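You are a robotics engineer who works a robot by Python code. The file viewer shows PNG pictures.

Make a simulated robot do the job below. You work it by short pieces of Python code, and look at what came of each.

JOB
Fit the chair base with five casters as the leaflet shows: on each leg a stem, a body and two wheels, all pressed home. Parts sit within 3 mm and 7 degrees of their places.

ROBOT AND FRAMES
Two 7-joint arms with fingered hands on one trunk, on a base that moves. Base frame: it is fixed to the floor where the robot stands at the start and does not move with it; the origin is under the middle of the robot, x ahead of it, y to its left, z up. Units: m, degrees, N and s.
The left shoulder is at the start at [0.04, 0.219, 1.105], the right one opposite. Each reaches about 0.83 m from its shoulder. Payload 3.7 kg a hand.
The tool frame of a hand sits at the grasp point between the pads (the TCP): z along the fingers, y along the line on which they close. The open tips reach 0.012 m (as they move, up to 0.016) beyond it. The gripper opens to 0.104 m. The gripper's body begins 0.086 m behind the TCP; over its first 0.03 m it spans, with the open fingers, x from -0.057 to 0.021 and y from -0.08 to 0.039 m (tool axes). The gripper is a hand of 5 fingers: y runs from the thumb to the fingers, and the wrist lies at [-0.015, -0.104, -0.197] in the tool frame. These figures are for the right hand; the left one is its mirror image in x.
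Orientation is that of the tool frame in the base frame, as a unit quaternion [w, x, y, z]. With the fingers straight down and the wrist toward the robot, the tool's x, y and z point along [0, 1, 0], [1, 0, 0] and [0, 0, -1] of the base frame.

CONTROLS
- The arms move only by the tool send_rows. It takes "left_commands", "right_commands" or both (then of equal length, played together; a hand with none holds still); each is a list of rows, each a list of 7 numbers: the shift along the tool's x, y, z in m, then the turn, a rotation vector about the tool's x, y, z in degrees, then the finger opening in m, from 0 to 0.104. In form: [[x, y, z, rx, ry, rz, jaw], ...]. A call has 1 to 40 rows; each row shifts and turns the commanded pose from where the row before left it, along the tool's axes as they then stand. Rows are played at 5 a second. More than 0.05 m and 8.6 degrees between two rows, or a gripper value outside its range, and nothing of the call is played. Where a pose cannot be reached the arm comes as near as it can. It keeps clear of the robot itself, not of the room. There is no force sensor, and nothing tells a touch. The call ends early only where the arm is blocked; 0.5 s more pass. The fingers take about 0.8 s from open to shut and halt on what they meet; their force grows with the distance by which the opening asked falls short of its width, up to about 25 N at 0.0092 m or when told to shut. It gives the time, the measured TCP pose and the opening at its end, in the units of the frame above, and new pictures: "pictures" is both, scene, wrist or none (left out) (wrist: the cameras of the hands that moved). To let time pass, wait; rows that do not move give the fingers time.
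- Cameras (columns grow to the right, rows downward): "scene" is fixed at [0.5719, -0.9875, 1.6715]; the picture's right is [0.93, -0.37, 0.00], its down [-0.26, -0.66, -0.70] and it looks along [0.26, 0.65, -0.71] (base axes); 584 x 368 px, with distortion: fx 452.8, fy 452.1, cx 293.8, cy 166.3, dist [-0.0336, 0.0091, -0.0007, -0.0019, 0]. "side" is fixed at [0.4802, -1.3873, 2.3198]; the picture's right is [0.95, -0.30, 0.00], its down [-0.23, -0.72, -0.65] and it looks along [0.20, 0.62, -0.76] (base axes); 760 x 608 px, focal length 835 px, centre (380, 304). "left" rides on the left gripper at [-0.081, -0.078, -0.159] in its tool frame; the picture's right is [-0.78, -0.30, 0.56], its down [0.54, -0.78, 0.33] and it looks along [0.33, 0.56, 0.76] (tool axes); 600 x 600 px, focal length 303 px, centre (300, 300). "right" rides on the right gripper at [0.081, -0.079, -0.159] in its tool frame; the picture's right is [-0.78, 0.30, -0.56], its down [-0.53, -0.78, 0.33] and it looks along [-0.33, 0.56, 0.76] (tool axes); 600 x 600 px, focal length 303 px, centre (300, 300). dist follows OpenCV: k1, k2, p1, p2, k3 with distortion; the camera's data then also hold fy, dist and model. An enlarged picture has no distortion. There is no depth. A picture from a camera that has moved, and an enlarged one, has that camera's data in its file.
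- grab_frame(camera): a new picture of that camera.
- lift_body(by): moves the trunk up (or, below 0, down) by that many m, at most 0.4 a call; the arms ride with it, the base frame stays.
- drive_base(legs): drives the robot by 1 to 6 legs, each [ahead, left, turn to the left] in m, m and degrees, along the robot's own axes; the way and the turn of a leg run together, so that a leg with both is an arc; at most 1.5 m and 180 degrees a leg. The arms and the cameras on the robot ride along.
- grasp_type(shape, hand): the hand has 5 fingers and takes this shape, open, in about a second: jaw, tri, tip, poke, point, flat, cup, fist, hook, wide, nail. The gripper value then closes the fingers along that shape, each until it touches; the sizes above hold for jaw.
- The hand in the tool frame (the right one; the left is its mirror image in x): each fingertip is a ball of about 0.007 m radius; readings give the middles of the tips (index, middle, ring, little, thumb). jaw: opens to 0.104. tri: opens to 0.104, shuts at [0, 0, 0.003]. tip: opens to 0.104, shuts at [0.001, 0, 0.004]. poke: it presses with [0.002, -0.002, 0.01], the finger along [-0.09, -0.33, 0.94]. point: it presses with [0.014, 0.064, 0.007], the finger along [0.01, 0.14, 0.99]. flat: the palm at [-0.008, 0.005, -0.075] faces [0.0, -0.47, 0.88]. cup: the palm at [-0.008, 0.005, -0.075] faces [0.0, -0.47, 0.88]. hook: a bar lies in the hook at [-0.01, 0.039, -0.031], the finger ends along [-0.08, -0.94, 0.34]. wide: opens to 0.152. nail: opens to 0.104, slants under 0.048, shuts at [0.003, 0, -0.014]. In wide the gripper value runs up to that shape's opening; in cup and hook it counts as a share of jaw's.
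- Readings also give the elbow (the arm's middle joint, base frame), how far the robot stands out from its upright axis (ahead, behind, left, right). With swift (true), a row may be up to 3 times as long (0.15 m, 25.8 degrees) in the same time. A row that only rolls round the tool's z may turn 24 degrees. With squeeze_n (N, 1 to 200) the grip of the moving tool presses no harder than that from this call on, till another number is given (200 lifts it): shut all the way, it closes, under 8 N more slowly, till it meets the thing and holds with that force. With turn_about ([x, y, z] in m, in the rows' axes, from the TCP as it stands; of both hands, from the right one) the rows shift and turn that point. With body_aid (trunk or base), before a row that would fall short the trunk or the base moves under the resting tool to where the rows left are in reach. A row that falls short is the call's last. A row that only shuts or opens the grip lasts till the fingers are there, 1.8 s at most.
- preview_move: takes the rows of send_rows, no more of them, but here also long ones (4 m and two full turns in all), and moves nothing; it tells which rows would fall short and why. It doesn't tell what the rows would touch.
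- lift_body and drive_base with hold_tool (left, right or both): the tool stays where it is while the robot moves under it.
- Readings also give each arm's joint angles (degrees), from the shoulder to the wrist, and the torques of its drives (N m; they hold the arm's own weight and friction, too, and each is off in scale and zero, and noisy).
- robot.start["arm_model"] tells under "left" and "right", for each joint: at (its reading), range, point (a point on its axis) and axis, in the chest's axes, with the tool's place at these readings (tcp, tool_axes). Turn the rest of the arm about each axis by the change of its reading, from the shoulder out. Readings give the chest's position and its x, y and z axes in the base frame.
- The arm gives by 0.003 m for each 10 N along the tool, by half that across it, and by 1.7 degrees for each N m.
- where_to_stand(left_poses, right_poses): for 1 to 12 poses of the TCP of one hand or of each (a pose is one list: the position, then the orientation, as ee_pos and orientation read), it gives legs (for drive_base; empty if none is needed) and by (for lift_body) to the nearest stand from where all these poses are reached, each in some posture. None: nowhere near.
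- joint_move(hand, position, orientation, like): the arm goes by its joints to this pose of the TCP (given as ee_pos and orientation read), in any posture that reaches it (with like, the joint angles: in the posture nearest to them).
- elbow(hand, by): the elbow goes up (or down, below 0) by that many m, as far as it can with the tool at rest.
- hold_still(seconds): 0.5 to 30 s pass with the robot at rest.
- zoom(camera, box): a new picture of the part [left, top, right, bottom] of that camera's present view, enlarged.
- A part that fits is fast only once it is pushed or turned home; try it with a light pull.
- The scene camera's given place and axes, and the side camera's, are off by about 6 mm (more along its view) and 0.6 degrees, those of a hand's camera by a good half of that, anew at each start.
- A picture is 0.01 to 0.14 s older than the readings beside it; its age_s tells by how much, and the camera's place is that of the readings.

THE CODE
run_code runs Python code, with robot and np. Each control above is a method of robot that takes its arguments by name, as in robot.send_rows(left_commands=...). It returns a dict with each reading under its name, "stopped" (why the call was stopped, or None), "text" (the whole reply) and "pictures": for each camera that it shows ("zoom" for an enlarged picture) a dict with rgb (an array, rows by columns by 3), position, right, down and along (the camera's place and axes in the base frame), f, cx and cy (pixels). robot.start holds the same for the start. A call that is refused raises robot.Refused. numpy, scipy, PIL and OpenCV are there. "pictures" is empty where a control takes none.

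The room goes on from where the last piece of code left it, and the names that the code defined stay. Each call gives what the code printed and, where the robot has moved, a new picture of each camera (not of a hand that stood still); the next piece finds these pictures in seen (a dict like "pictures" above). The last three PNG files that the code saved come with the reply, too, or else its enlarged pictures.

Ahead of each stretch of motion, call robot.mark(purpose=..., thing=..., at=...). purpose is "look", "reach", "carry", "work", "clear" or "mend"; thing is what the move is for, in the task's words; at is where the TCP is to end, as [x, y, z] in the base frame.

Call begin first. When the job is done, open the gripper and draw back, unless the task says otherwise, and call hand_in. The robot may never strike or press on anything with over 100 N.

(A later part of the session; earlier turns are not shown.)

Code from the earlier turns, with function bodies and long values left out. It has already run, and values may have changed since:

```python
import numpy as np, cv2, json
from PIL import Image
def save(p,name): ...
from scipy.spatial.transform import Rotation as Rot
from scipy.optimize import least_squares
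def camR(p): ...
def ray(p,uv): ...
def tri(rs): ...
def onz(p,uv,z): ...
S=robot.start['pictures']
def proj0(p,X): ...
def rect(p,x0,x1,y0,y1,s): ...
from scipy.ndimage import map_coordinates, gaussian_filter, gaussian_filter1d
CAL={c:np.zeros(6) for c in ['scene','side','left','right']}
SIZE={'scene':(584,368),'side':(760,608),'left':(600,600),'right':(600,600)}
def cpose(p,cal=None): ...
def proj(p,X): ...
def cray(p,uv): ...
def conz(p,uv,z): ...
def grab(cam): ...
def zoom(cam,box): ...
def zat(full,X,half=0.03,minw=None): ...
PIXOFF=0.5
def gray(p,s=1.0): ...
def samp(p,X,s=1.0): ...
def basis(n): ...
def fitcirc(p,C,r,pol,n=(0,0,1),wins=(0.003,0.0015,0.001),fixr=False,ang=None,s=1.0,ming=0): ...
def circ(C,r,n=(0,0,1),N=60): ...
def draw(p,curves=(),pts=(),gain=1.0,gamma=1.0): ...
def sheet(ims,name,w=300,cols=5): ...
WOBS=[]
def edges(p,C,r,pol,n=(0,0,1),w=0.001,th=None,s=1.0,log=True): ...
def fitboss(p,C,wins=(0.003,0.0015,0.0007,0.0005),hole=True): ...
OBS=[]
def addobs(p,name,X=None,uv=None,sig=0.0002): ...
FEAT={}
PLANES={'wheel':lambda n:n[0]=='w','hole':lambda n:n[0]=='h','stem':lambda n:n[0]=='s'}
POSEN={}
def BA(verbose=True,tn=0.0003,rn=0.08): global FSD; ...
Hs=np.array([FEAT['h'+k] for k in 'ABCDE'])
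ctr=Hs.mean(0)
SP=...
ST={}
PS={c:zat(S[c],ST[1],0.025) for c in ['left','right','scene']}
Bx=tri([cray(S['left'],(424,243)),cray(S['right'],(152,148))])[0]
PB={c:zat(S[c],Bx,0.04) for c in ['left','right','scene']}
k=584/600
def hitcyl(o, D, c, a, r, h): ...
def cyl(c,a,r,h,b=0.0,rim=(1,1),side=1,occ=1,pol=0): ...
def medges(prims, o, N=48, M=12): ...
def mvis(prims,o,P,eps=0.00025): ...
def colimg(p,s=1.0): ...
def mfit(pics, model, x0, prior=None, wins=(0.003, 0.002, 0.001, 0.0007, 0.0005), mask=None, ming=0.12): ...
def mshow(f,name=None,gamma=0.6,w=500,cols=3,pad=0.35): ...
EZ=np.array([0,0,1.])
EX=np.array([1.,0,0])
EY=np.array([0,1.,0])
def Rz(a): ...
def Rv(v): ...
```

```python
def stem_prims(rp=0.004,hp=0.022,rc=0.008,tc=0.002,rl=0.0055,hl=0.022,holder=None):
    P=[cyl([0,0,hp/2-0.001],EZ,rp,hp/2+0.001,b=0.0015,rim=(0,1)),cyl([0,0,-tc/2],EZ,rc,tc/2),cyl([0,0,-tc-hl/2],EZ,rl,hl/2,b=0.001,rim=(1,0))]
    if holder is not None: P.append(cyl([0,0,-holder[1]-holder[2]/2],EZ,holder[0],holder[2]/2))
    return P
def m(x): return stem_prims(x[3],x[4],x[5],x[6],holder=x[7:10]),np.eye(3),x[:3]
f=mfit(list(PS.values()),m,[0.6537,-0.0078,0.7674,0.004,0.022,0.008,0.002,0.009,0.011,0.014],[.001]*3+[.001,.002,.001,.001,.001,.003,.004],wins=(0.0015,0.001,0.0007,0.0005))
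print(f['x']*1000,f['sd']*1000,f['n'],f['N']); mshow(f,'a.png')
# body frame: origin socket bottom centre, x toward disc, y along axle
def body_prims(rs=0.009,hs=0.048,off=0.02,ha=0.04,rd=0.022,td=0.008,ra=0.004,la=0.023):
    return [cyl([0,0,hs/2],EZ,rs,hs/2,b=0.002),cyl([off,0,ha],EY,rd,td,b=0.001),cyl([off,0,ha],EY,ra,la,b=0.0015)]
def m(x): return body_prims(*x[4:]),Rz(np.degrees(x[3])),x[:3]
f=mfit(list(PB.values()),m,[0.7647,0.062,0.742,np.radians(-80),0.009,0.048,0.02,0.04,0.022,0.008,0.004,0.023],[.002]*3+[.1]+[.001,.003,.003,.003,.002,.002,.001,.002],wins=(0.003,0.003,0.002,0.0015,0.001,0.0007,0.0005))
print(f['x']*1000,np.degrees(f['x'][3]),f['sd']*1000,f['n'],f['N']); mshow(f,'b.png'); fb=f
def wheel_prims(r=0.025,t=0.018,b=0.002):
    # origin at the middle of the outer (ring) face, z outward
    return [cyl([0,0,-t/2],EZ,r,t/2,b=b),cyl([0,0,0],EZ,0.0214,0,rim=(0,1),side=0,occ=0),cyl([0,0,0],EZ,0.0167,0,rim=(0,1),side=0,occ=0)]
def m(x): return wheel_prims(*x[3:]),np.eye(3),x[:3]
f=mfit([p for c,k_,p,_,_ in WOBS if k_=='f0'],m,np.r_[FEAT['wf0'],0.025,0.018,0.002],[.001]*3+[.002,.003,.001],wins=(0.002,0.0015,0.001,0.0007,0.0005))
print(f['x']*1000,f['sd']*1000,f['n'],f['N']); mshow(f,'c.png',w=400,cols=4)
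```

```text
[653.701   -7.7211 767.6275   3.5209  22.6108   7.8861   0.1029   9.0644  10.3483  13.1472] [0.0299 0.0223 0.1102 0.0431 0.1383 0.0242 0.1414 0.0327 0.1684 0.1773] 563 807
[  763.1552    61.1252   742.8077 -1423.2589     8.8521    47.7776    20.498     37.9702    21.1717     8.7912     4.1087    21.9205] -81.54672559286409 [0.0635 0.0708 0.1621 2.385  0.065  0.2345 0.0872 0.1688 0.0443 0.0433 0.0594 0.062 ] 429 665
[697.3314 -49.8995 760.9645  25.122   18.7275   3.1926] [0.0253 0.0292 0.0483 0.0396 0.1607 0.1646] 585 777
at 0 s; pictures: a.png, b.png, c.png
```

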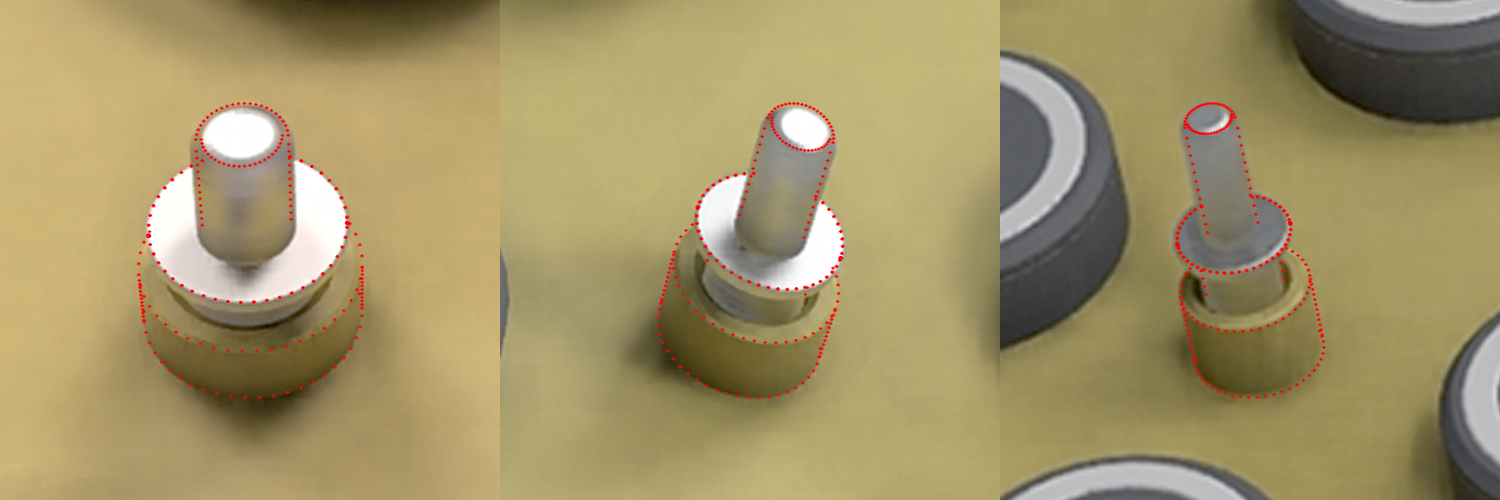

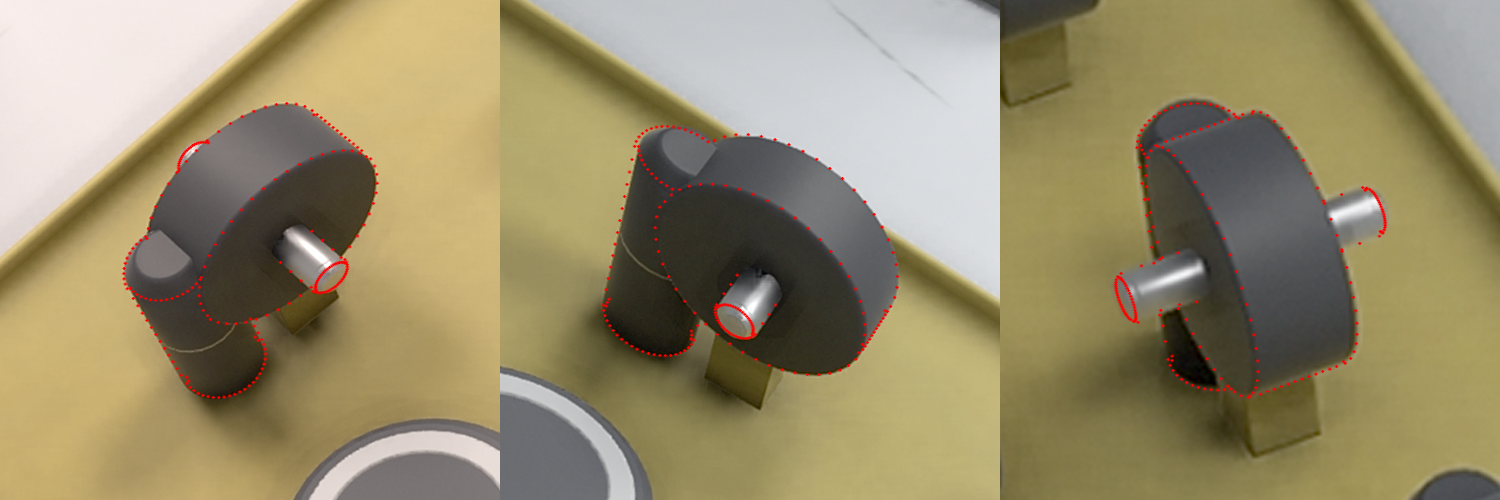

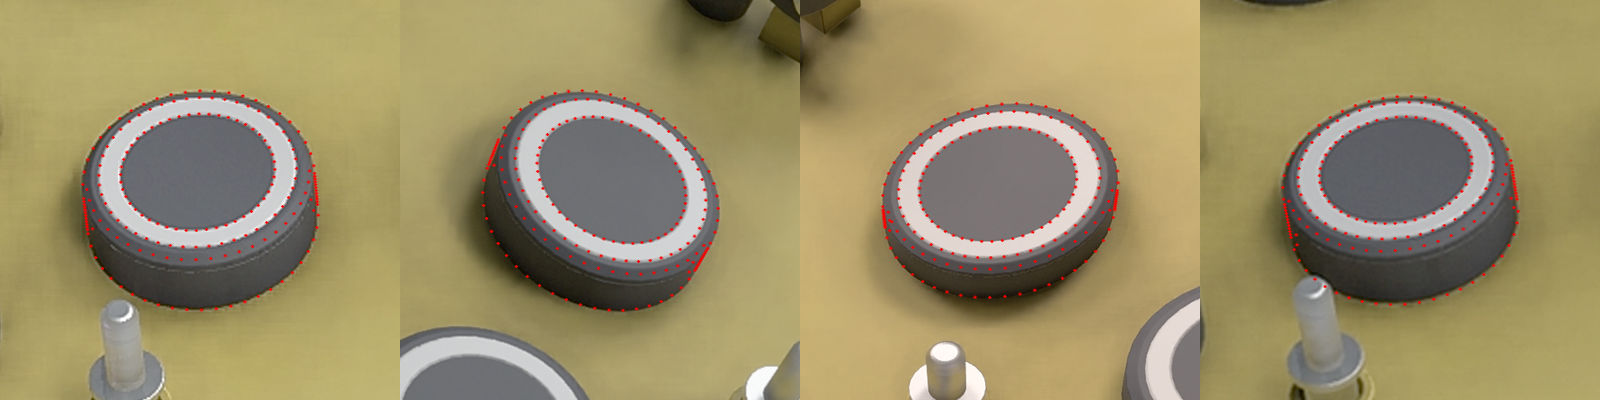

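```python
STEMP=stem_prims(0.0039,0.022,0.008,0.002)
STEMH=stem_prims(0.0039,0.022,0.008,0.002,holder=(0.009,0.0103,0.0135))
BODYP=body_prims(0.009,0.048,0.020,0.038,0.021,0.009,0.004,0.022)
WHEELP=wheel_prims(0.025,0.018,0.003)
STEM={};BODY={};ims=[];ims2=[]
td=np.array([np.cos(np.radians(98.5)),np.sin(np.radians(98.5)),0])
for k in range(5):
    X=np.array([0.6537,-0.0077,0.7675])+td*0.1*(k-1)
    pics=[zat(S[c],X,0.025) for c in ['left','right','scene','side'] if not(c=='right' and k>2)]; pics=[p for p in pics if p is not None]
    f=mfit(pics,lambda x:(STEMH,np.eye(3),x),X,[.003,.003,.0003],wins=(0.003,0.002,0.001,0.0007,0.0005)); STEM[k]=f['x']; ims+=mshow(f,w=200)[:1]
    print('stem',k,f['x'],f['n'],f['N'])
    X=np.array([0.7632,0.0611,0.743])+td*0.1*(k-1)
    pics=[zat(S[c],X+[0,-0.01,0.03],0.045) for c in ['left','right','scene','side'] if not(c=='right' and k>2)]; pics=[p for p in pics if p is not None]
    f=mfit(pics,lambda x:(BODYP,Rz(x[3]),x[:3]),np.r_[X,-81.5],[.005,.005,.0005,3],wins=(0.005,0.004,0.003,0.002,0.001,0.0007,0.0005)); BODY[k]=f['x']; ims2+=mshow(f,w=200)[:1]
    print('body',k,f['x'],f['n'],f['N'])
sheet(ims+ims2,'a.png',300,5)
AM=robot.start['arm_model']
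def fk(hand,q,frames=False):
    m=AM[hand]; R=np.eye(3); t=np.zeros(3); pts=[];axs=[]
    for i in range(7):
        a=np.array(m['axis'][i]);a=a/np.linalg.norm(a);p=np.array(m['point'][i])
        pts.append(R@p+t);axs.append(R@a)
        Ri=Rot.from_rotvec(a*np.radians(q[i]-m['at'][i])).as_matrix()
        t=t+R@(p-Ri@p); R=R@Ri
    P=R@np.array(m['tcp'])+t; Rt=R@np.array(m['tool_axes']).T
    return (P,Rt,np.array(pts),np.array(axs)) if frames else (P,Rt)
for h in AM:
    P,Rt,pts,axs=fk(h,AM[h]['at'],True)
    print(h,'upper',np.linalg.norm(pts[3]-pts[1]),'fore',np.linalg.norm(pts[5]-pts[3]),'wrist in tool',(pts[5]-P)@Rt,'j7 axis',axs[6]@Rt)
```

```text
stem 0 [ 0.6682 -0.1071  0.7678] 660 1004
body 0 [  0.7778  -0.0387   0.7428 -81.3424] 566 905
stem 1 [ 0.6535 -0.0076  0.7678] 658 1004
body 1 [  0.7631   0.0607   0.7429 -81.3285] 549 894
stem 2 [0.6388 0.0918 0.7678] 720 1013
body 2 [  0.7484   0.1601   0.743  -81.2398] 523 910
stem 3 [0.624  0.1912 0.7679] 539 767
body 3 [  0.7338   0.2596   0.7431 -81.4651] 419 693
stem 4 [0.6094 0.2908 0.7678] 555 765
body 4 [  0.7192   0.3591   0.743  -81.5792] 442 715
left upper 0.3177934234687685 fore 0.2935627530869678 wrist in tool [ 0.015  -0.1045 -0.1973] j7 axis [ 0.     -0.6018 -0.7986]
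right upper 0.3178183286092858 fore 0.29349107311807626 wrist in tool [-0.015  -0.1045 -0.1973] j7 axis [-0.      0.6018  0.7986]
at 0 s; pictures: a.png
```

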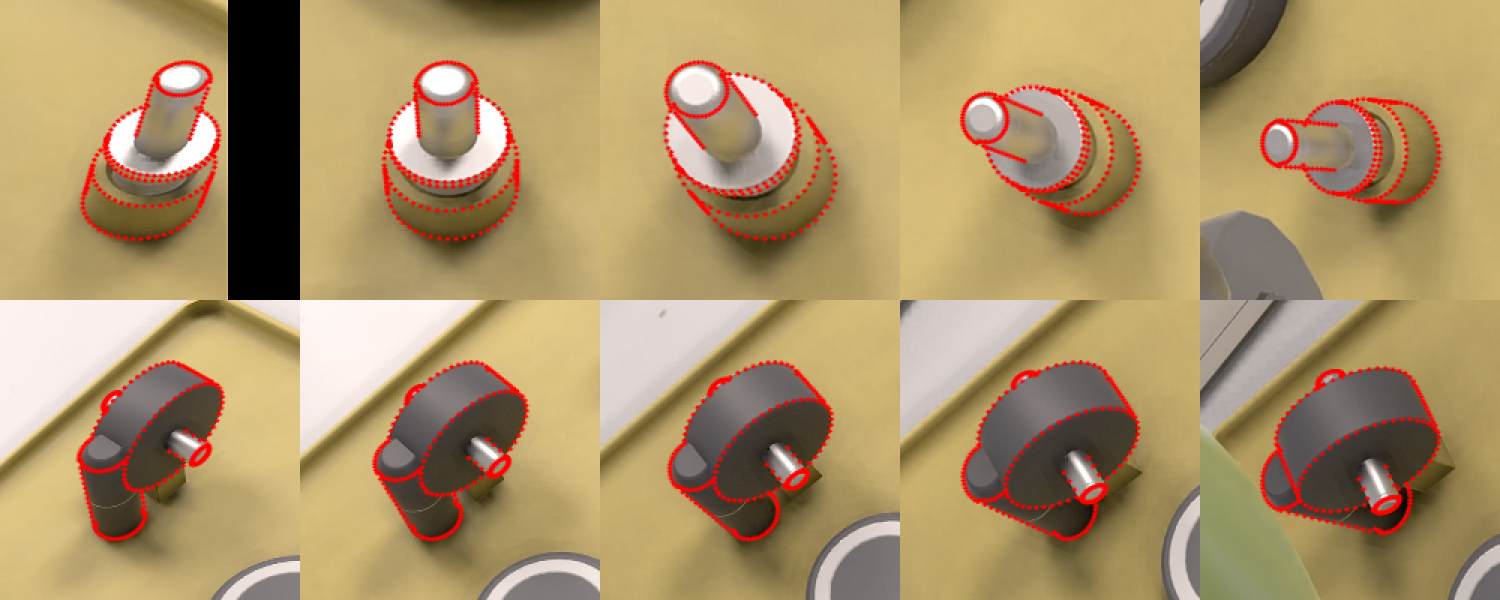

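```python
import scipy; print(scipy.__version__)
Z0={}
for h in AM:
    P,Rt,pts,axs=fk(h,np.zeros(7),True); Z0[h]=(P,Rt,pts,axs); print(h);print(pts);print(axs);print(P);print(Rt)
for q4 in [2,20,40,60,90,120,144]:
    P,Rt,pts,axs=fk('right',[0,0,0,q4,0,0,0],True); print(q4,np.linalg.norm(pts[5]-pts[1]))
print(proj(S['side'],[[0,0,0.75],[0.1,0,0.75],[0.1,0,1.0],[0.3,-0.1,0.75]]))
print('rod mount',tri([cray(S['side'],(113,503)),cray(S['scene'],(60,337))]))
for uv in [(135,212),(430,605),(300,433)]: print(conz(S['side'],uv,0.74))
for uv in [(0,333),(310,373)]: print(conz(S['right'],uv,0.74))
for uv in [(497,600),(600,515)]: print(conz(S['left'],uv,0.74))
```

```text
1.16.1
left
[[ 0.0374  0.1511  0.0006]
 [ 0.0374  0.2196  0.0006]
 [ 0.0376  0.2195 -0.0946]
 [ 0.0581  0.2195 -0.3165]
 [ 0.0383  0.2194 -0.4103]
 [ 0.0388  0.2193 -0.6095]
 [ 0.0389  0.2193 -0.6645]]
[[ 0.     -1.      0.0004]
 [ 1.      0.      0.0023]
 [-0.0024  0.0005  1.    ]
 [-0.     -1.      0.0005]
 [-0.0023  0.0004  1.    ]
 [ 0.     -1.      0.0005]
 [-0.0023  0.0005  1.    ]]
[ 0.004   0.2042 -0.83  ]
[[-0.0002  0.8    -0.5999]
 [ 1.     -0.0002 -0.0005]
 [-0.0005 -0.5999 -0.8   ]]
right
[[ 0.0374 -0.1502  0.0007]
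 [ 0.0375 -0.2187  0.0007]
 [ 0.0377 -0.2187 -0.0944]
 [ 0.0582 -0.2188 -0.3164]
 [ 0.0384 -0.2188 -0.4102]
 [ 0.0388 -0.2187 -0.6093]
 [ 0.0389 -0.2187 -0.6643]]
[[ 0.     -1.      0.0004]
 [-1.     -0.     -0.0025]
 [ 0.0025 -0.0003 -1.    ]
 [ 0.0001 -1.      0.0003]
 [ 0.0023 -0.0003 -1.    ]
 [ 0.0001 -1.      0.0003]
 [ 0.0023 -0.0003 -1.    ]]
[ 0.004  -0.2038 -0.8298]
[[-0.0001  0.8    -0.6   ]
 [ 1.     -0.0001 -0.0003]
 [-0.0003 -0.6    -0.8   ]]
2 0.6106044531933954
20 0.6076895259729377
40 0.5869454417823057
60 0.548400885159318
90 0.45992855364380975
120 0.3402795887411169
144 0.2277074380088974
[[  4.993  362.3566]
 [ 48.9305 352.1624]
 [ 14.301  280.9751]
 [139.3033 363.9849]]
rod mount (array([ 0.1285, -0.1809,  0.3188]), [np.float64(3.9), np.float64(3.9)])
[0.3524 0.442  0.74  ]
[ 0.7577 -0.8396  0.74  ]
[ 0.6142 -0.3913  0.74  ]
[0.4374 0.0238 0.74  ]
[ 0.5874 -0.3747  0.74  ]
[0.38   0.1921 0.74  ]
[0.4216 0.0651 0.74  ]
at 0 s; pictures: none, as the robot has not moved
```

```python
SH={'left':np.array([0.0374,0.2196,0.0006]),'right':np.array([0.0374,-0.2187,0.0007])}
WT={'left':np.array([0.015,-0.1045,-0.1973]),'right':np.array([-0.015,-0.1045,-0.1973])}
RT0=np.array([[0,.8,-.6],[1,0,0],[0,-.6,-.8]])
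E0=np.array([0.0207,0,-0.3171]); F0=np.array([-0.0193,0,-0.293])
def Ry(a):
    c,s=np.cos(a),np.sin(a); return np.array([[c,0,s],[0,1,0],[-s,0,c]])
_q=np.radians(np.linspace(7.6,150,600)); _d=np.array([np.linalg.norm(E0+Ry(-q)@F0) for q in _q])
RNG=np.array(AM['left']['range'])
PSI=np.radians(np.arange(-180,180,4.))
def ik_all(hand,P,R):
    # P,R in chest frame -> joints (n,7), elbows (n,3), wrist
    W=P+R@WT[hand]; w=W-SH[hand]; d=np.linalg.norm(w)
    if d>=_d[0] or d<=_d[-1]: return None
    q4=np.interp(-d,-_d,_q); w0=E0+Ry(-q4)@F0; a=w0/np.linalg.norm(w0); b=w/d
    Ra=Rot.align_vectors([b],[a])[0]; Rs=(Rot.from_rotvec(PSI[:,None]*b)*Ra)
    s=1 if hand=='left' else -1
    e=Rs.as_euler('YXZ'); q123=np.c_[-e[:,0],s*e[:,1],s*e[:,2]]
    alt=np.c_[q123[:,0]+np.pi,np.pi-q123[:,1],q123[:,2]+np.pi]
    Rw=(Rs*Rot.from_matrix(Ry(-q4))).inv()*Rot.from_matrix(R@RT0.T)
    e=Rw.as_euler('ZYZ'); w1=np.c_[s*e[:,0],-e[:,1],s*e[:,2]]; w2=np.c_[w1[:,0]+np.pi,-w1[:,1],w1[:,2]+np.pi]
    Q=np.vstack([np.c_[A,np.full(len(A),q4),B] for A in(q123,alt) for B in(w1,w2)]); Q=(np.degrees(Q)+180)%360-180
    El=np.tile(SH[hand]+Rs.apply(E0),(4,1))
    return Q,El,W
TA=20.; UE=0.423; TU=Rz(TA)@EX; TV=Rz(TA)@EY
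def T2B(u,v,z=0): return u*TU+v*TV+z*EZ
def B2T(X): return np.array([np.dot(X,TU),np.dot(X,TV),X[2]])
def down(yaw): return Rz(yaw)@np.array([[0,1,0],[1,0,0],[0,0,-1.]])
import warnings; warnings.filterwarnings('ignore')
def margin(hand,P,R,st,branch=None,ret=False):
    # st=(x,y,heading,chest z); margin in degrees (reach counted as elbow bend-10)
    Rb=Rz(st[2]); o=np.array([st[0],st[1],st[3]]); r=ik_all(hand,Rb.T@(P-o),Rb.T@R)
    if r is None: return (-99,None) if ret else -99
    Q,El,W=r; m=np.minimum(Q-RNG[:,0],RNG[:,1]-Q); m[:,3]=np.minimum(m[:,3],Q[:,3]-12); m=m.min(1)
    # keep clear of the trunk (box) and the table
    for t in(0,0.25,0.5,0.75,1):
        X=El*(1-t)+W*t; dd=np.hypot(np.maximum(np.abs(X[:,0])-0.11,0),np.maximum(np.abs(X[:,1])-0.15,0))
        m=np.minimum(m,(dd-0.06)*500)
        Xw=X@Rb.T+o; m=np.minimum(m,np.maximum(Xw[:,2]-0.74-0.10,UE-0.08-Xw@TU)*500)
    m=np.where(El[:,2]>0.08,np.minimum(m,(0.16-El[:,2])*300),m)
    if branch is not None: m=np.where(np.sign(Q[:,5])==branch,m,-99)
    i=m.argmax(); return (m[i],Q[i]) if ret else m[i]
def quatR(q): return Rot.from_quat([q[1],q[2],q[3],q[0]]).as_matrix()
def Rquat(R): q=Rot.from_matrix(R).as_quat(); return [q[3],q[0],q[1],q[2]]
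for h in AM:
    Q,El,W=ik_all(h,np.array(AM[h]['tcp']),Rot.from_matrix(np.array(AM[h]['tool_axes']).T).as_matrix()); i=np.abs(Q-AM[h]['at']).max(1).argmin(); print(h,Q[i].round(1),AM[h]['at'])
HOLE={k:FEAT['h'+k] for k in 'ABCDE'}
def best(hand,P,st,yaws=range(-130,131,20)):
    br=-1 if hand=='left' else 1
    ms=[margin(hand,P,down(y),st,br) for y in yaws]; i=int(np.argmax(ms)); return int(ms[i]),yaws[i]
for u,v,hd in [(0.2,-0.1,20),(0.25,-0.35,20),(0.25,-0.35,0),(0.25,-0.45,20),(0.25,-0.55,20),(0.25,-0.75,20)]:
    st=tuple(T2B(u,v)[:2])+(hd,1.10); print('stand',u,v,hd)
    for h in AM: print('  ',h,{k:best(h,STEM[k]+[0,0,0.01],st) for k in STEM},{k:best(h,HOLE[k]+[0,0,0.01],st) for k in HOLE})
```

```text
left [  69.9   20.6  -31.9   90.6   34.4 -108.2   31.7] [70.44, 21.34, -33.25, 90.54, 35.66, -107.55, 32.68]
right [  80.1   44.9  -48.8  120.6 -115.9  108.5 -120.5] [81.77, 45.81, -51.07, 120.62, -114.94, 106.95, -119.59]
stand 0.2 -0.1 20
   left {0: (16, -50), 1: (34, -50), 2: (47, -70), 3: (51, -70), 4: (54, -70)} {'A': (-99, -130), 'B': (-99, -130), 'C': (-99, -130), 'D': (-99, -130), 'E': (-99, -130)}
   right {0: (47, 130), 1: (49, 130), 2: (53, 130), 3: (37, 70), 4: (24, 70)} {'A': (41, 70), 'B': (-99, -130), 'C': (-99, -130), 'D': (41, -70), 'E': (45, 90)}
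stand 0.25 -0.35 20
   left {0: (43, -110), 1: (43, -110), 2: (44, -90), 3: (47, -70), 4: (52, -30)} {'A': (20, -30), 'B': (-99, -130), 'C': (-99, -130), 'D': (-99, -130), 'E': (8, -70)}
   right {0: (36, 130), 1: (32, 90), 2: (18, 90), 3: (-1, 90), 4: (-99, -130)} {'A': (54, 110), 'B': (24, -10), 'C': (40, -30), 'D': (43, 90), 'E': (14, 130)}
stand 0.25 -0.35 0
   left {0: (32, -130), 1: (31, -130), 2: (35, -130), 3: (37, -110), 4: (33, -50)} {'A': (49, -50), 'B': (-99, -130), 'C': (-99, -130), 'D': (-99, -130), 'E': (26, -90)}
   right {0: (31, 70), 1: (15, 70), 2: (-2, 70), 3: (-29, 70), 4: (-99, -130)} {'A': (39, 90), 'B': (-99, -130), 'C': (-99, -130), 'D': (58, 50), 'E': (28, 130)}
stand 0.25 -0.45 20
   left {0: (41, -130), 1: (42, -110), 2: (46, -70), 3: (48, -30), 4: (60, -10)} {'A': (38, -30), 'B': (-99, -130), 'C': (-99, -130), 'D': (-99, -130), 'E': (25, -70)}
   right {0: (34, 90), 1: (19, 90), 2: (0, 90), 3: (-99, -130), 4: (-99, -130)} {'A': (49, 110), 'B': (36, -10), 'C': (39, -10), 'D': (42, 110), 'E': (17, -130)}
stand 0.25 -0.55 20
   left {0: (40, -110), 1: (41, -70), 2: (47, -50), 3: (52, -10), 4: (58, 30)} {'A': (53, -50), 'B': (-99, -130), 'C': (-99, -130), 'D': (-12, -70), 'E': (34, -130)}
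   right {0: (19, 90), 1: (0, 90), 2: (-99, -130), 3: (-99, -130), 4: (-99, -130)} {'A': (40, 110), 'B': (41, 10), 'C': (45, 70), 'D': (29, 130), 'E': (28, -130)}
stand 0.25 -0.75 20
   left {0: (44, -50), 1: (44, -30), 2: (51, 10), 3: (56, 90), 4: (-99, -130)} {'A': (57, -50), 'B': (13, 10), 'C': (-2, -30), 'D': (24, -70), 'E': (16, -130)}
   right {0: (-99, -130), 1: (-99, -130), 2: (-99, -130), 3: (-99, -130), 4: (-99, -130)} {'A': (9, 70), 'B': (24, 30), 'C': (52, 90), 'D': (16, -130), 'E': (22, 110)}
at 0 s; pictures: none, as the robot has not moved
```

```python
ST8=dict(robot.start); LOG=[]
def upd(r):
    global ST8
    ST8={**ST8,**{k:v for k,v in r.items() if k!='pictures'}}; LOG.append({k:v for k,v in r.items() if k not in('pictures','text')})
    if r.get('stopped'): print('STOPPED:',r['stopped'])
    return r
def pose(h): return np.array(ST8[h+'_ee_pos'],float),quatR(ST8[h+'_orientation'])
def stand():
    c=ST8['chest position']; ax=ST8['chest axes']; return (c[0],c[1],np.degrees(np.arctan2(ax[0][1],ax[0][0])),c[2])
def drive_to(u,v,hd,**kw):
    x,y,h,_=stand(); d=Rz(-h)@(T2B(u,v)-[x,y,0]); th=np.radians(hd-h)
    V=np.eye(2) if abs(th)<1e-4 else np.array([[np.sin(th),np.cos(th)-1],[1-np.cos(th),np.sin(th)]])/th
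    a=np.linalg.solve(V,d[:2]); r=upd(robot.drive_base(legs=[[float(a[0]),float(a[1]),float(hd-h)]],**kw))
    s=stand(); print('stand uv',B2T(np.array([s[0],s[1],s[3]])),round(s[2],1)); return r
def show():
    for h in('left','right'):
        P,R=pose(h); print(h,P,'yaw',round(np.degrees(np.arctan2(R[1,1],R[0,1])),1),'z',R[:,2].round(3),'gap',ST8[h+'_finger_gap'],'q',ST8[h+'_joint angles'])
    print('t',ST8['time_s'],'chest',ST8['chest position'])
robot.mark(purpose='reach',thing='stems',at=[float(x) for x in STEM[2]+[0,0,0.013]])
for h in('left','right'):
    r=upd(robot.grasp_type(shape='tri',hand=h)); print(r[h+'_fingertips'])
r=drive_to(0.18,-0.17,20); print(r['text']); show()
```

```text
[[-0.0075, 0.0577, 0.0029], [0.0086, 0.0587, 0.004], [0.0251, -0.0075, -0.0497], [0.0365, -0.009, -0.0556], [0.0003, -0.059, 0.0022]]
[[0.0081, 0.0587, 0.0034], [-0.0084, 0.0585, 0.0042], [-0.0257, -0.0085, -0.0496], [-0.0365, -0.0096, -0.0558], [-0.0002, -0.0592, 0.0019]]
stand uv [ 0.1751 -0.1729  1.1053] 19.6
time_s: 4.2
left_ee_pos: [0.7192, 0.2509, 1.0272]
left_orientation: [-0.001, 0.576, 0.817, -0.001]
left_finger_gap: 0.102
left_shape: tri
left_fingertips: [[-0.0075, 0.0577, 0.0029], [0.0086, 0.0587, 0.004], [0.0251, -0.0072, -0.0558], [0.0362, -0.0082, -0.0624], [-0.0005, -0.0603, 0.0021]]
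left_joint angles: [70.5, 21.3, -33.3, 90.5, 35.7, -107.6, 32.7]
left_joint torques: [15.24, 0.74, 4.47, 3.18, -0.28, 0.61, -0.02]
left_elbow: [0.4221, 0.3104, 1.0243]
right_ee_pos: [0.7138, -0.1229, 1.0398]
right_orientation: [-0.001, 0.577, 0.817, -0.002]
right_finger_gap: 0.1019
right_shape: tri
right_fingertips: [[0.0081, 0.0587, 0.0034], [-0.0084, 0.0585, 0.0042], [-0.0253, -0.007, -0.0547], [-0.0365, -0.0079, -0.0616], [0.0, -0.0603, 0.0025]]
right_joint angles: [81.7, 45.8, -51.1, 120.6, -114.9, 106.9, -119.6]
right_joint torques: [17.11, -0.13, 7.45, -0.34, -0.64, -0.47, -0.2]
right_elbow: [0.6228, -0.4231, 1.0833]
trunk travel left (down, up): [-0.342, 0.129]
robot x, y, heading: [0.2192, -0.1021, 19.6]
stands out: [0.663, 0.377, 0.399, 0.511]
chest position: [0.2237, -0.1026, 1.1053]
chest axes: [[0.9421, 0.3354, -0.0024], [-0.3354, 0.9421, 0.0005], [0.0024, 0.0004, 1.0]]
left [0.7192 0.2509 1.0272] yaw 19.6 z [-0.003 -0.    -1.   ] gap 0.102 q [70.5, 21.3, -33.3, 90.5, 35.7, -107.6, 32.7]
right [ 0.7138 -0.1229  1.0398] yaw 19.5 z [-0.004 -0.002 -1.   ] gap 0.1019 q [81.7, 45.8, -51.1, 120.6, -114.9, 106.9, -119.6]
t 4.2 chest [0.2237, -0.1026, 1.1053]
at 4 s; pictures: scene, right, left, side
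```

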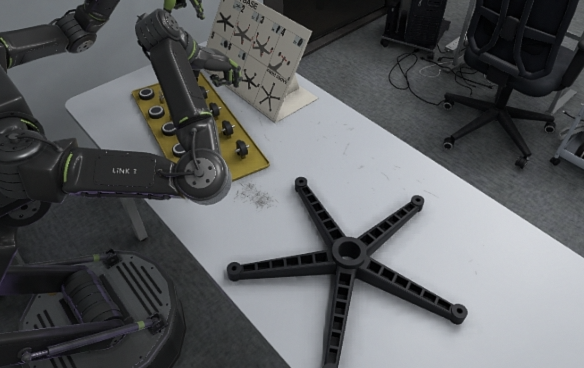

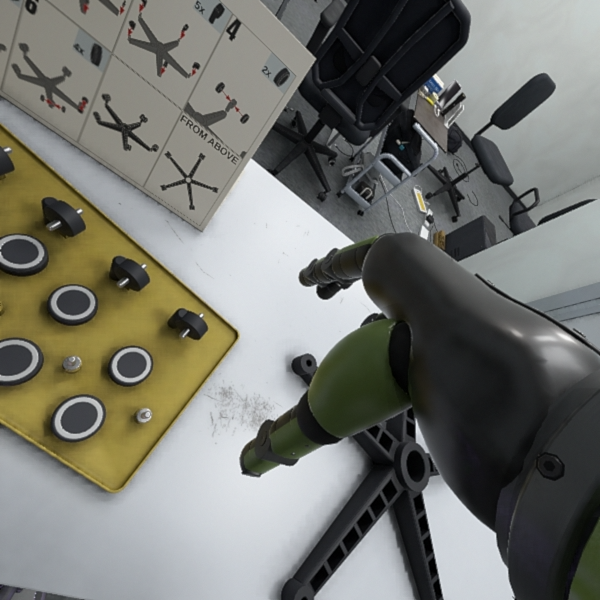

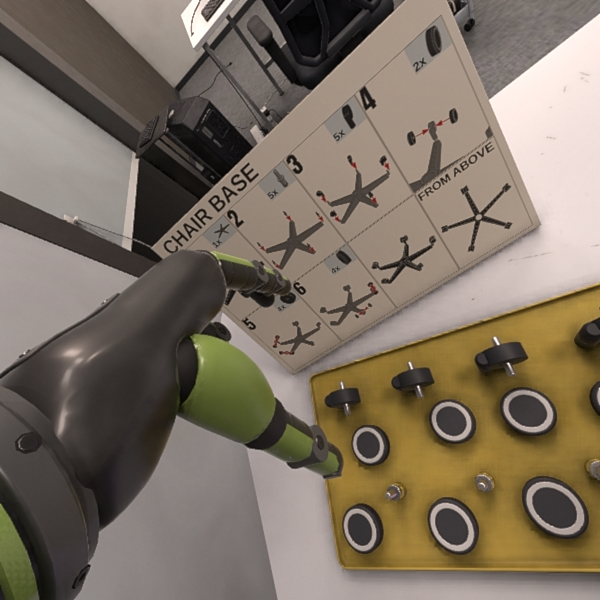

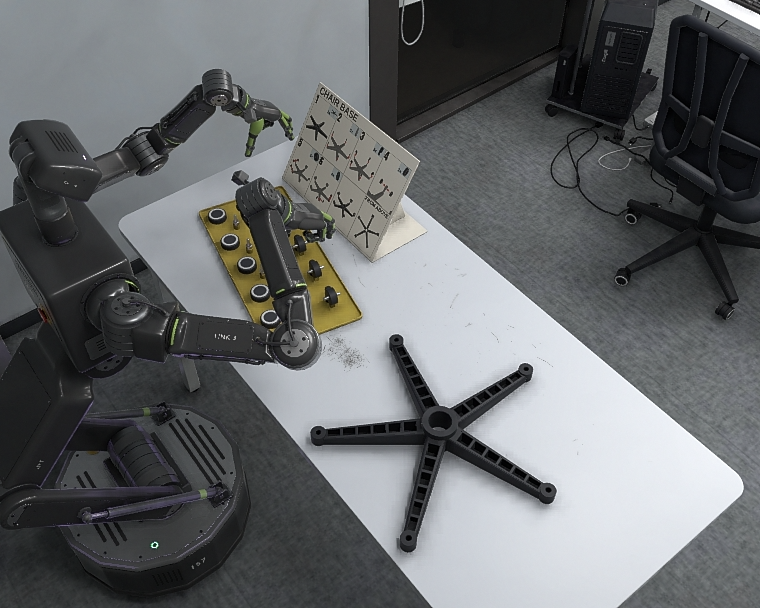

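```python
def obs_wheel(full,name,wins=(0.004,0.002,0.001,0.0007)):
    X=FEAT[name]; uv=proj(full,circ(X,0.025)); W,Hh=SIZE[full['cam']]
    if uv.min()<2 or uv[:,0].max()>W-2 or uv[:,1].max()>Hh-2: return None
    p=zat(full,X,0.033)
    if p is None: return None
    f1=fitcirc(p,X,0.0214,-1,wins=wins)
    if f1 is None: return None
    f2=fitcirc(p,f1['C'],0.0167,1,wins=(0.001,0.0007))
    if f2 is None or f1['n']<85 or f2['n']<80 or abs(f1['r']-0.0214)>0.0005 or np.linalg.norm(f1['C']-f2['C'])>0.0003: return None
    addobs(p,name,f1['C'],sig=0.00012); return f1['C']-X,f1['r']
def fitboss(p,C,wins=(0.003,0.0015,0.0007,0.0005),hole=True):
    C=np.array(C,float)
    for w in wins:
        P1,g1=edges(p,C,0.0167,0,w=w); P2,g2=edges(p,C,0.0067,1,w=min(w,0.0005))
        if w>0.001 or not hole: P2=P2[:0]
        if len(P1)<10: return dict(C=C,n=0,rms=9)
        f=lambda x:np.r_[np.hypot(*(P1[:,:2]-C[:2]-x).T)-0.0167,np.hypot(*(P2[:,:2]-C[:2]-x).T)-0.0067]*1000
        o=least_squares(f,[0,0],loss='cauchy',f_scale=0.2,x_scale=1e-3); res=f(o.x); C=C+np.r_[o.x,0]
    inl=np.abs(res)<0.35
    return dict(C=C,n=int(inl.sum()),rms=float(np.sqrt(np.mean(res[inl]**2))))
def obs_hole(full,name,hole=True,nmin=100):
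    X=FEAT[name]; p=zat(full,X,0.028)
    if p is None: return None
    f=fitboss(p,X,hole=hole)
    if f['n']<nmin: return None
    addobs(p,name,f['C'],sig=0.0002); return f['C']-X,f['n']
WLEFT=[k for k in FEAT if k[0]=='w']; HFREE=['h'+k for k in 'ABCDE']
def observe(cam,rng=0.75):
    full=grab(cam); out=[]
    for n in WLEFT+HFREE:
        if np.linalg.norm(FEAT[n]-full['position'])>rng: continue
        o=obs_wheel(full,n) if n[0]=='w' else obs_hole(full,n)
        if o is not None: out.append('%s(%.1f,%.1f)'%(n,o[0][0]*1000,o[0][1]*1000))
    print(cam,' '.join(out)); return full
observe('left');observe('right');BA()
for f in ['wf0','wn4','hA','hC']: print(f,FEAT[f],(FSD[f]*1000).round(1))
Hs=np.array([FEAT['h'+k] for k in 'ABCDE']); ctr=Hs.mean(0); print(ctr,np.linalg.norm(Hs-ctr,axis=1))
s=stand(); o=np.array([s[0],s[1],0]); Rb=Rz(s[2])
cur=[np.array([[x,-0.1,z] for z in(0.74,0.85,0.95,1.05)])@Rb.T+o for x in(0,0.1,0.2)]
pa=zoom('side',[0,180,300,480]); pb=zoom('scene',[0,100,250,368])
Image.fromarray(draw(pa,cur,pts=np.vstack(cur),gamma=0.6)).save('a.png');Image.fromarray(draw(pb,cur,pts=np.vstack(cur),gamma=0.6)).save('b.png')
```

```text
left wn2(-1.2,-0.2) wf2(-1.0,-0.2) wn3(-1.4,-0.1) wf3(-1.1,-0.0) wn4(-1.5,0.3) wf4(-1.2,0.3)
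right wn0(-3.5,0.4) wf0(-3.2,0.5) wf1(-3.3,0.9) hA(-2.0,-0.1)
rms 0.38 worst [('right', 'hA', array([1.4, 0.2])), ('scene', 'wf2', array([0.2, 1. ])), ('scene', 'wn4', array([ 0.4, -0.9]))]
scene [-0.41 -0.06 -0.25] [-1.8 -6.6  5.5] sd [0.04 0.07 0.07] [2.1 1.8 3.1]
side [ 0.19  0.01 -0.22] [-1.6 -1.3 -0.3] sd [0.04 0.06 0.08] [2.7 2.  4.7]
left [ 0.1   0.23 -0.03] [ 2.6 -1.6 -3.8] sd [0.1  0.1  0.09] [1.3 1.2 1.8]
right [ 0.38 -0.01  0.  ] [0.1 1.3 2.9] sd [0.1  0.08 0.09] [1.4 1.2 1.8]
wf0 [ 0.6962 -0.0515  0.7652] [1.3 1.3 2.1]
wn4 [0.5653 0.3387 0.7652] [1.2 1.3 2.1]
hA [ 0.8902 -0.2312  0.778 ] [1.6 1.7 2.1]
hC [ 1.0638 -0.6974  0.778 ] [2.2 2.5 2.1]
[ 0.9012 -0.4925  0.778 ] [0.2615 0.2615 0.2616 0.2615 0.2616]
at 4 s; pictures: a.png, b.png
```

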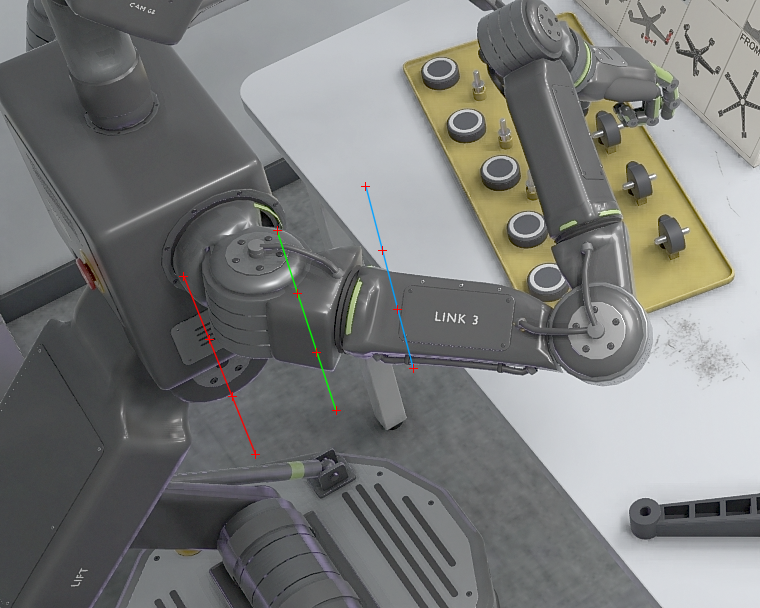

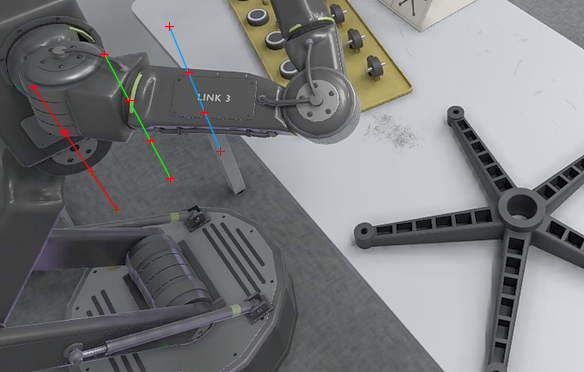

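```python
from scipy.spatial.transform import Slerp
JAW={'left':0.104,'right':0.104}
def plan(P0,R0,j0,wps,v=0.042,w=7.5,blend=0.6,acc=2.0,dec=3.0):
    # wps: list of (P,R,jaw); returns poses per row
    Ps=[P0];Rs=[R0];Js=[j0]
    for P,R,j in wps: Ps.append(Ps[-1] if P is None else np.array(P,float));Rs.append(Rs[-1] if R is None else R);Js.append(Js[-1] if j is None else j)
    s=[0]
    for i in range(1,len(Ps)): s.append(s[-1]+max(np.linalg.norm(Ps[i]-Ps[i-1])/v,np.degrees(Rot.from_matrix(Rs[i-1].T@Rs[i]).magnitude())/w,1e-3))
    s=np.array(s); n=max(int(s[-1]*20),40); t=np.linspace(0,s[-1],n)
    q=Slerp(s,Rot.from_matrix(np.array(Rs)))(t).as_quat()
    for i in range(1,n):
        if q[i]@q[i-1]<0:q[i]*=-1
    D=np.c_[np.array([np.interp(t,s,np.array(Ps)[:,k]) for k in range(3)]).T,q,np.interp(t,s,Js)]
    if blend>0 and len(wps)>1:
        sg=blend/(t[1]-t[0]); m=min(int(4*sg)+1,n-1); Dp=np.pad(D,((m,m),(0,0)),mode='reflect',reflect_type='odd'); D2=gaussian_filter1d(Dp,sg,axis=0)[m:-m]; D2[0]=D[0];D2[-1]=D[-1]; D=D2
    N=int(np.ceil(s[-1]+(acc+dec)/2*min(1,s[-1]/3))); return dict(t=t/s[-1],D=D,N=max(N,1),acc=acc,dec=dec)
def sample(pl,N):
    k=np.arange(N)+0.5; vel=np.minimum(1,np.minimum(k/pl['acc'],(N-k)/pl['dec'])); u=np.cumsum(vel)/vel.sum()
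    D=np.array([np.interp(u,pl['t'],pl['D'][:,i]) for i in range(8)]).T
    return [(d[:3],Rot.from_quat(d[3:7]).as_matrix(),float(np.clip(d[7],0,0.152))) for d in D]
def torows(P,R,seq):
    rows=[]
    for P1,R1,j in seq:
        rows.append([float(x) for x in np.r_[R.T@(P1-P),Rot.from_matrix(R.T@R1).as_rotvec(degrees=True),j]]); P,R=P1,R1
    return rows
CMD={'left':None,'right':None}
def cur(h): return CMD[h] if CMD[h] is not None else pose(h)
def mk(left=None,right=None,**kw):
    W={h:x for h,x in(('left',left),('right',right)) if x is not None}
    pls={h:plan(*cur(h),JAW[h],W[h],**kw) for h in W}; N=max(p['N'] for p in pls.values())
    while True:
        seqs={h:sample(pls[h],N) for h in W}; rows={h:torows(*cur(h),seqs[h]) for h in W}
        if all(np.linalg.norm(r[:3])<0.0495 and np.linalg.norm(r[3:6])<8.5 for h in W for r in rows[h]): return seqs,rows
        N+=1
def prev(left=None,right=None,**kw):
    seqs,rows=mk(left,right,**kw); r=robot.preview_move(**{h+'_commands':rows[h][:40] for h in rows}); print(len(list(rows.values())[0]),'rows:',r['text']); return r
def play(seqs,rows,sq=None,**kw2):
    N=len(list(rows.values())[0])
    for a in range(0,N,40):
        kw={h+'_commands':rows[h][a:a+40] for h in rows}
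        if sq is not None: kw['squeeze_n']=sq
        r=upd(robot.send_rows(**kw,**kw2))
        for h in rows:
            P,R,j=seqs[h][min(a+40,N)-1]; CMD[h]=(P,R); JAW[h]=j
        if r.get('stopped') or 'short' in r['text']:
            print(r['text'][:900]); 
            for h in rows: CMD[h]=None
            return r
    for h in rows:
        P,R=pose(h); print(h,'at',P,'err mm',((P-CMD[h][0])*1000).round(1),'deg',Rot.from_matrix(R@CMD[h][1].T).as_rotvec(degrees=True).round(2),'gap',ST8[h+'_finger_gap'],'t',ST8['time_s'])
    return r
def go(left=None,right=None,sq=None,**kw):
    return play(*mk(left,right,**kw),sq=sq)
def grip(sq=None,**js):
    seqs={h:[cur(h)+(j,)] for h,j in js.items()}; rows={h:[[0,0,0,0,0,0,float(j)]] for h,j in js.items()}
    return play(seqs,rows,sq=sq)
def mark(purpose,thing,at): robot.mark(purpose=purpose,thing=thing,at=[round(float(x),4) for x in at])
_drive=drive_to
def drive_to(u,v,hd,**kw):
    r=_drive(u,v,hd,**kw); CMD['left']=CMD['right']=None; return r
# carry tray parts over to the new calibration
OLDW={'wn0':[0.6238,-0.0609,0.7612],'wf0':[0.6973,-0.0501,0.7612],'wn4':[0.5662,0.3426,0.7612],'wf4':[0.6618,0.3199,0.7612]}
STEM0=dict(STEM);BODY0=dict(BODY)
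def refresh():
    a=np.array([complex(*v[:2]) for v in OLDW.values()]);b=np.array([complex(*FEAT[k][:2]) for k in OLDW])
    s=np.vdot(a-a.mean(),b-b.mean())/np.vdot(a-a.mean(),a-a.mean()); zw=FEAT['wf0'][2]
    def T(X): z=(complex(*X[:2])-a.mean())*s+b.mean(); return np.array([z.real,z.imag,zw+(X[2]-0.7612)*abs(s)])
    for k in STEM0: STEM[k]=T(STEM0[k]); BODY[k]=np.r_[T(BODY0[k]),BODY0[k][3]+np.degrees(np.angle(s))]
refresh(); print(STEM)
L=[(STEM[4]+[0,0,0.055],down(-10),0.04)]; Rr=[(STEM[2]+[0.015,-0.06,0.14],down(50),0.06),(STEM[2]+[0,0,0.055],down(65),0.04)]
print(margin('left',L[-1][0],L[-1][1],stand(),-1,True),margin('right',Rr[-1][0],Rr[-1][1],stand(),1,True))
r=prev(L,Rr); print({k:v for k,v in r.items() if k not in('text','pictures')})
```

```text
{0: array([ 0.6673, -0.1082,  0.7717]), 1: array([ 0.6525, -0.0094,  0.7718]), 2: array([0.6378, 0.0894, 0.7717]), 3: array([0.623 , 0.1883, 0.7719]), 4: array([0.6083, 0.2873, 0.7717])}
(np.float64(35.688540913916654), array([ 29.9803,  43.6767, -22.5919, 108.3115,  53.5245, -77.7803,   2.1677])) (np.float64(39.122157414567766), array([  89.8964,   22.4701, -105.2677,  104.8778, -123.3845,   48.4116, -128.0032]))
10 rows: every row is in reach
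left fingertips at the last pose, as now bent (base frame): [[0.663, 0.269, 0.825], [0.667, 0.286, 0.824], [0.604, 0.313, 0.883], [0.605, 0.324, 0.89], [0.548, 0.297, 0.826]]
right fingertips at the last pose, as now bent (base frame): [[0.653, 0.146, 0.826], [0.669, 0.139, 0.825], [0.656, 0.073, 0.884], [0.665, 0.067, 0.891], [0.611, 0.035, 0.827]]
{'stopped': None, 'every row is in reach': '', 'left fingertips at the last pose, as now bent (base frame)': [[0.663, 0.269, 0.825], [0.667, 0.286, 0.824], [0.604, 0.313, 0.883], [0.605, 0.324, 0.89], [0.548, 0.297, 0.826]], 'right fingertips at the last pose, as now bent (base frame)': [[0.653, 0.146, 0.826], [0.669, 0.139, 0.825], [0.656, 0.073, 0.884], [0.665, 0.067, 0.891], [0.611, 0.035, 0.827]]}
at 4 s; pictures: scene, side
```

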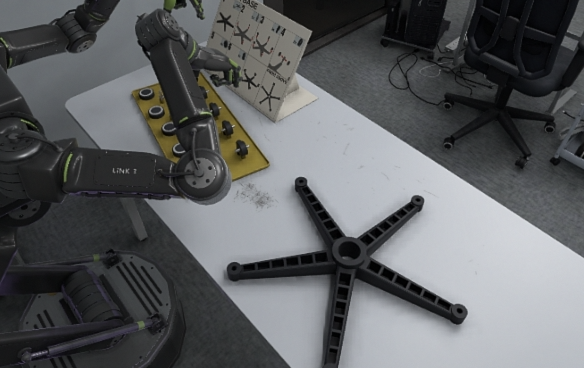

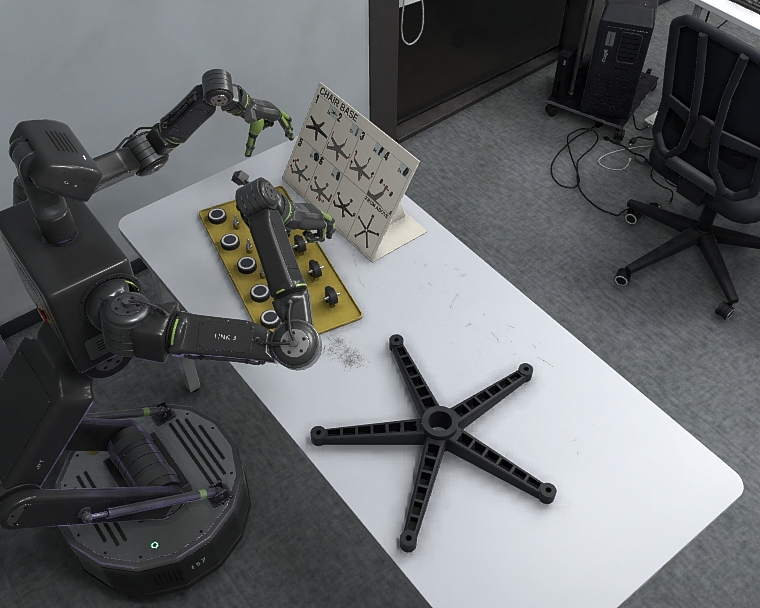

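```python
mark('reach','stems',STEM[2]+[0,0,0.055])
r=go(L,Rr,v=0.038); print(r['text'])
FL=observe('left',0.45);FR=observe('right',0.45);BA();refresh()
ims=[]
for h,F,k in(('left',FL,4),('right',FR,2)):
    p=zat(F,STEM[k]+[0,0,0.01],0.035)
    f=mfit([p],lambda x:(STEMH,np.eye(3),x),STEM[k],[.002,.002,.00005],wins=(0.002,0.001,0.0007,0.0005)); print(h,f['x'],(f['x']-STEM[k])*1000,f['n'],f['N']); ims+=mshow(f,pad=1.0)
sheet(ims,'a.png',500,2); print(FEAT['wf0'],FSD['wf0'])
```

```text
left at [0.6088 0.2858 0.829 ] err mm [ 0.5 -1.5  2.3] deg [-0.07  0.09  0.34] gap 0.04 t 7.6
right at [0.6372 0.089  0.827 ] err mm [-0.6 -0.4  0.3] deg [-0.14 -0.09  0.29] gap 0.0406 t 7.6
time_s: 7.6
left_ee_pos: [0.6088, 0.2858, 0.829]
left_orientation: [0.0, 0.764, 0.645, -0.001]
left_finger_gap: 0.04
left_shape: tri
left_fingertips: [[-0.0086, 0.0267, 0.0036], [0.0096, 0.0275, 0.0042], [0.0251, -0.0072, -0.0558], [0.0362, -0.0082, -0.0624], [0.0003, -0.028, 0.0032]]
left_joint angles: [30.4, 43.6, -23.1, 108.9, 53.2, -78.0, 3.3]
left_joint torques: [10.51, 5.49, 5.5, 2.99, 0.1, 0.71, 0.0]
left_elbow: [0.243, 0.3629, 0.9161]
right_ee_pos: [0.6372, 0.089, 0.827]
right_orientation: [0.001, 0.214, 0.977, -0.001]
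right_finger_gap: 0.0406
right_shape: tri
right_fingertips: [[0.009, 0.0275, 0.0036], [-0.0094, 0.027, 0.0044], [-0.0253, -0.007, -0.0547], [-0.0374, -0.0089, -0.0616], [0.0003, -0.0278, 0.0026]]
right_joint angles: [66.2, 23.0, -77.2, 105.6, -131.3, 67.7, -144.5]
right_joint torques: [18.94, -1.39, 8.95, 2.0, -0.35, -0.65, -0.18]
right_elbow: [0.6299, -0.3027, 0.9905]
left joints allow a turn about the tool's z of: [180.0, -70.0]
right joints allow a turn about the tool's z of: [330.0, -20.0]
trunk travel left (down, up): [-0.342, 0.129]
robot x, y, heading: [0.2192, -0.1021, 19.6]
stands out: [0.559, 0.376, 0.512, 0.388]
chest position: [0.2224, -0.1005, 1.1068]
chest axes: [[0.942, 0.3355, -0.0019], [-0.3355, 0.942, -0.001], [0.0014, 0.0016, 1.0]]
left wf1(-0.7,1.4) wn2(0.1,1.2) wf2(-0.5,0.9) wn3(0.4,0.4) wf3(-0.2,0.3) wn4(0.7,-0.6)
right wn1(-1.3,-2.4) wn2(-1.2,-1.7) wn3(-1.6,-0.9) wf3(-0.7,-0.9) wn4(-1.7,0.7) wf4(-0.7,0.6)
rms 0.45 worst [('right', 'hA', array([1.6, 0.3])), ('left', 'wn4', array([-1.3,  0.5])), ('scene', 'wf2', array([0.5, 1.2]))]
scene [-0.4  -0.03 -0.22] [ 0.8 -4.   2.6] sd [0.04 0.06 0.07] [1.6 1.5 2. ]
side [ 0.2   0.04 -0.18] [ 0.4  1.6 -4.3] sd [0.04 0.06 0.07] [2.2 1.7 2.8]
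left [ 0.08  0.26 -0.02] [ 4.3 -4.5 -4.1] sd [0.07 0.09 0.08] [1.  0.8 1.5]
right [ 0.25 -0.01 -0.  ] [2.4 2.  5.5] sd [0.08 0.07 0.08] [1.  0.8 1.4]
left [0.6102 0.284  0.7707] [-0.1122 -0.7524 -0.0074] 197 247
right [0.6401 0.0868 0.7707] [ 0.3098  0.3076 -0.0064] 199 248
[ 0.6981 -0.0547  0.7642] [0.0007 0.0007 0.0018]
at 8 s; pictures: scene, right, left, side, a.png
```

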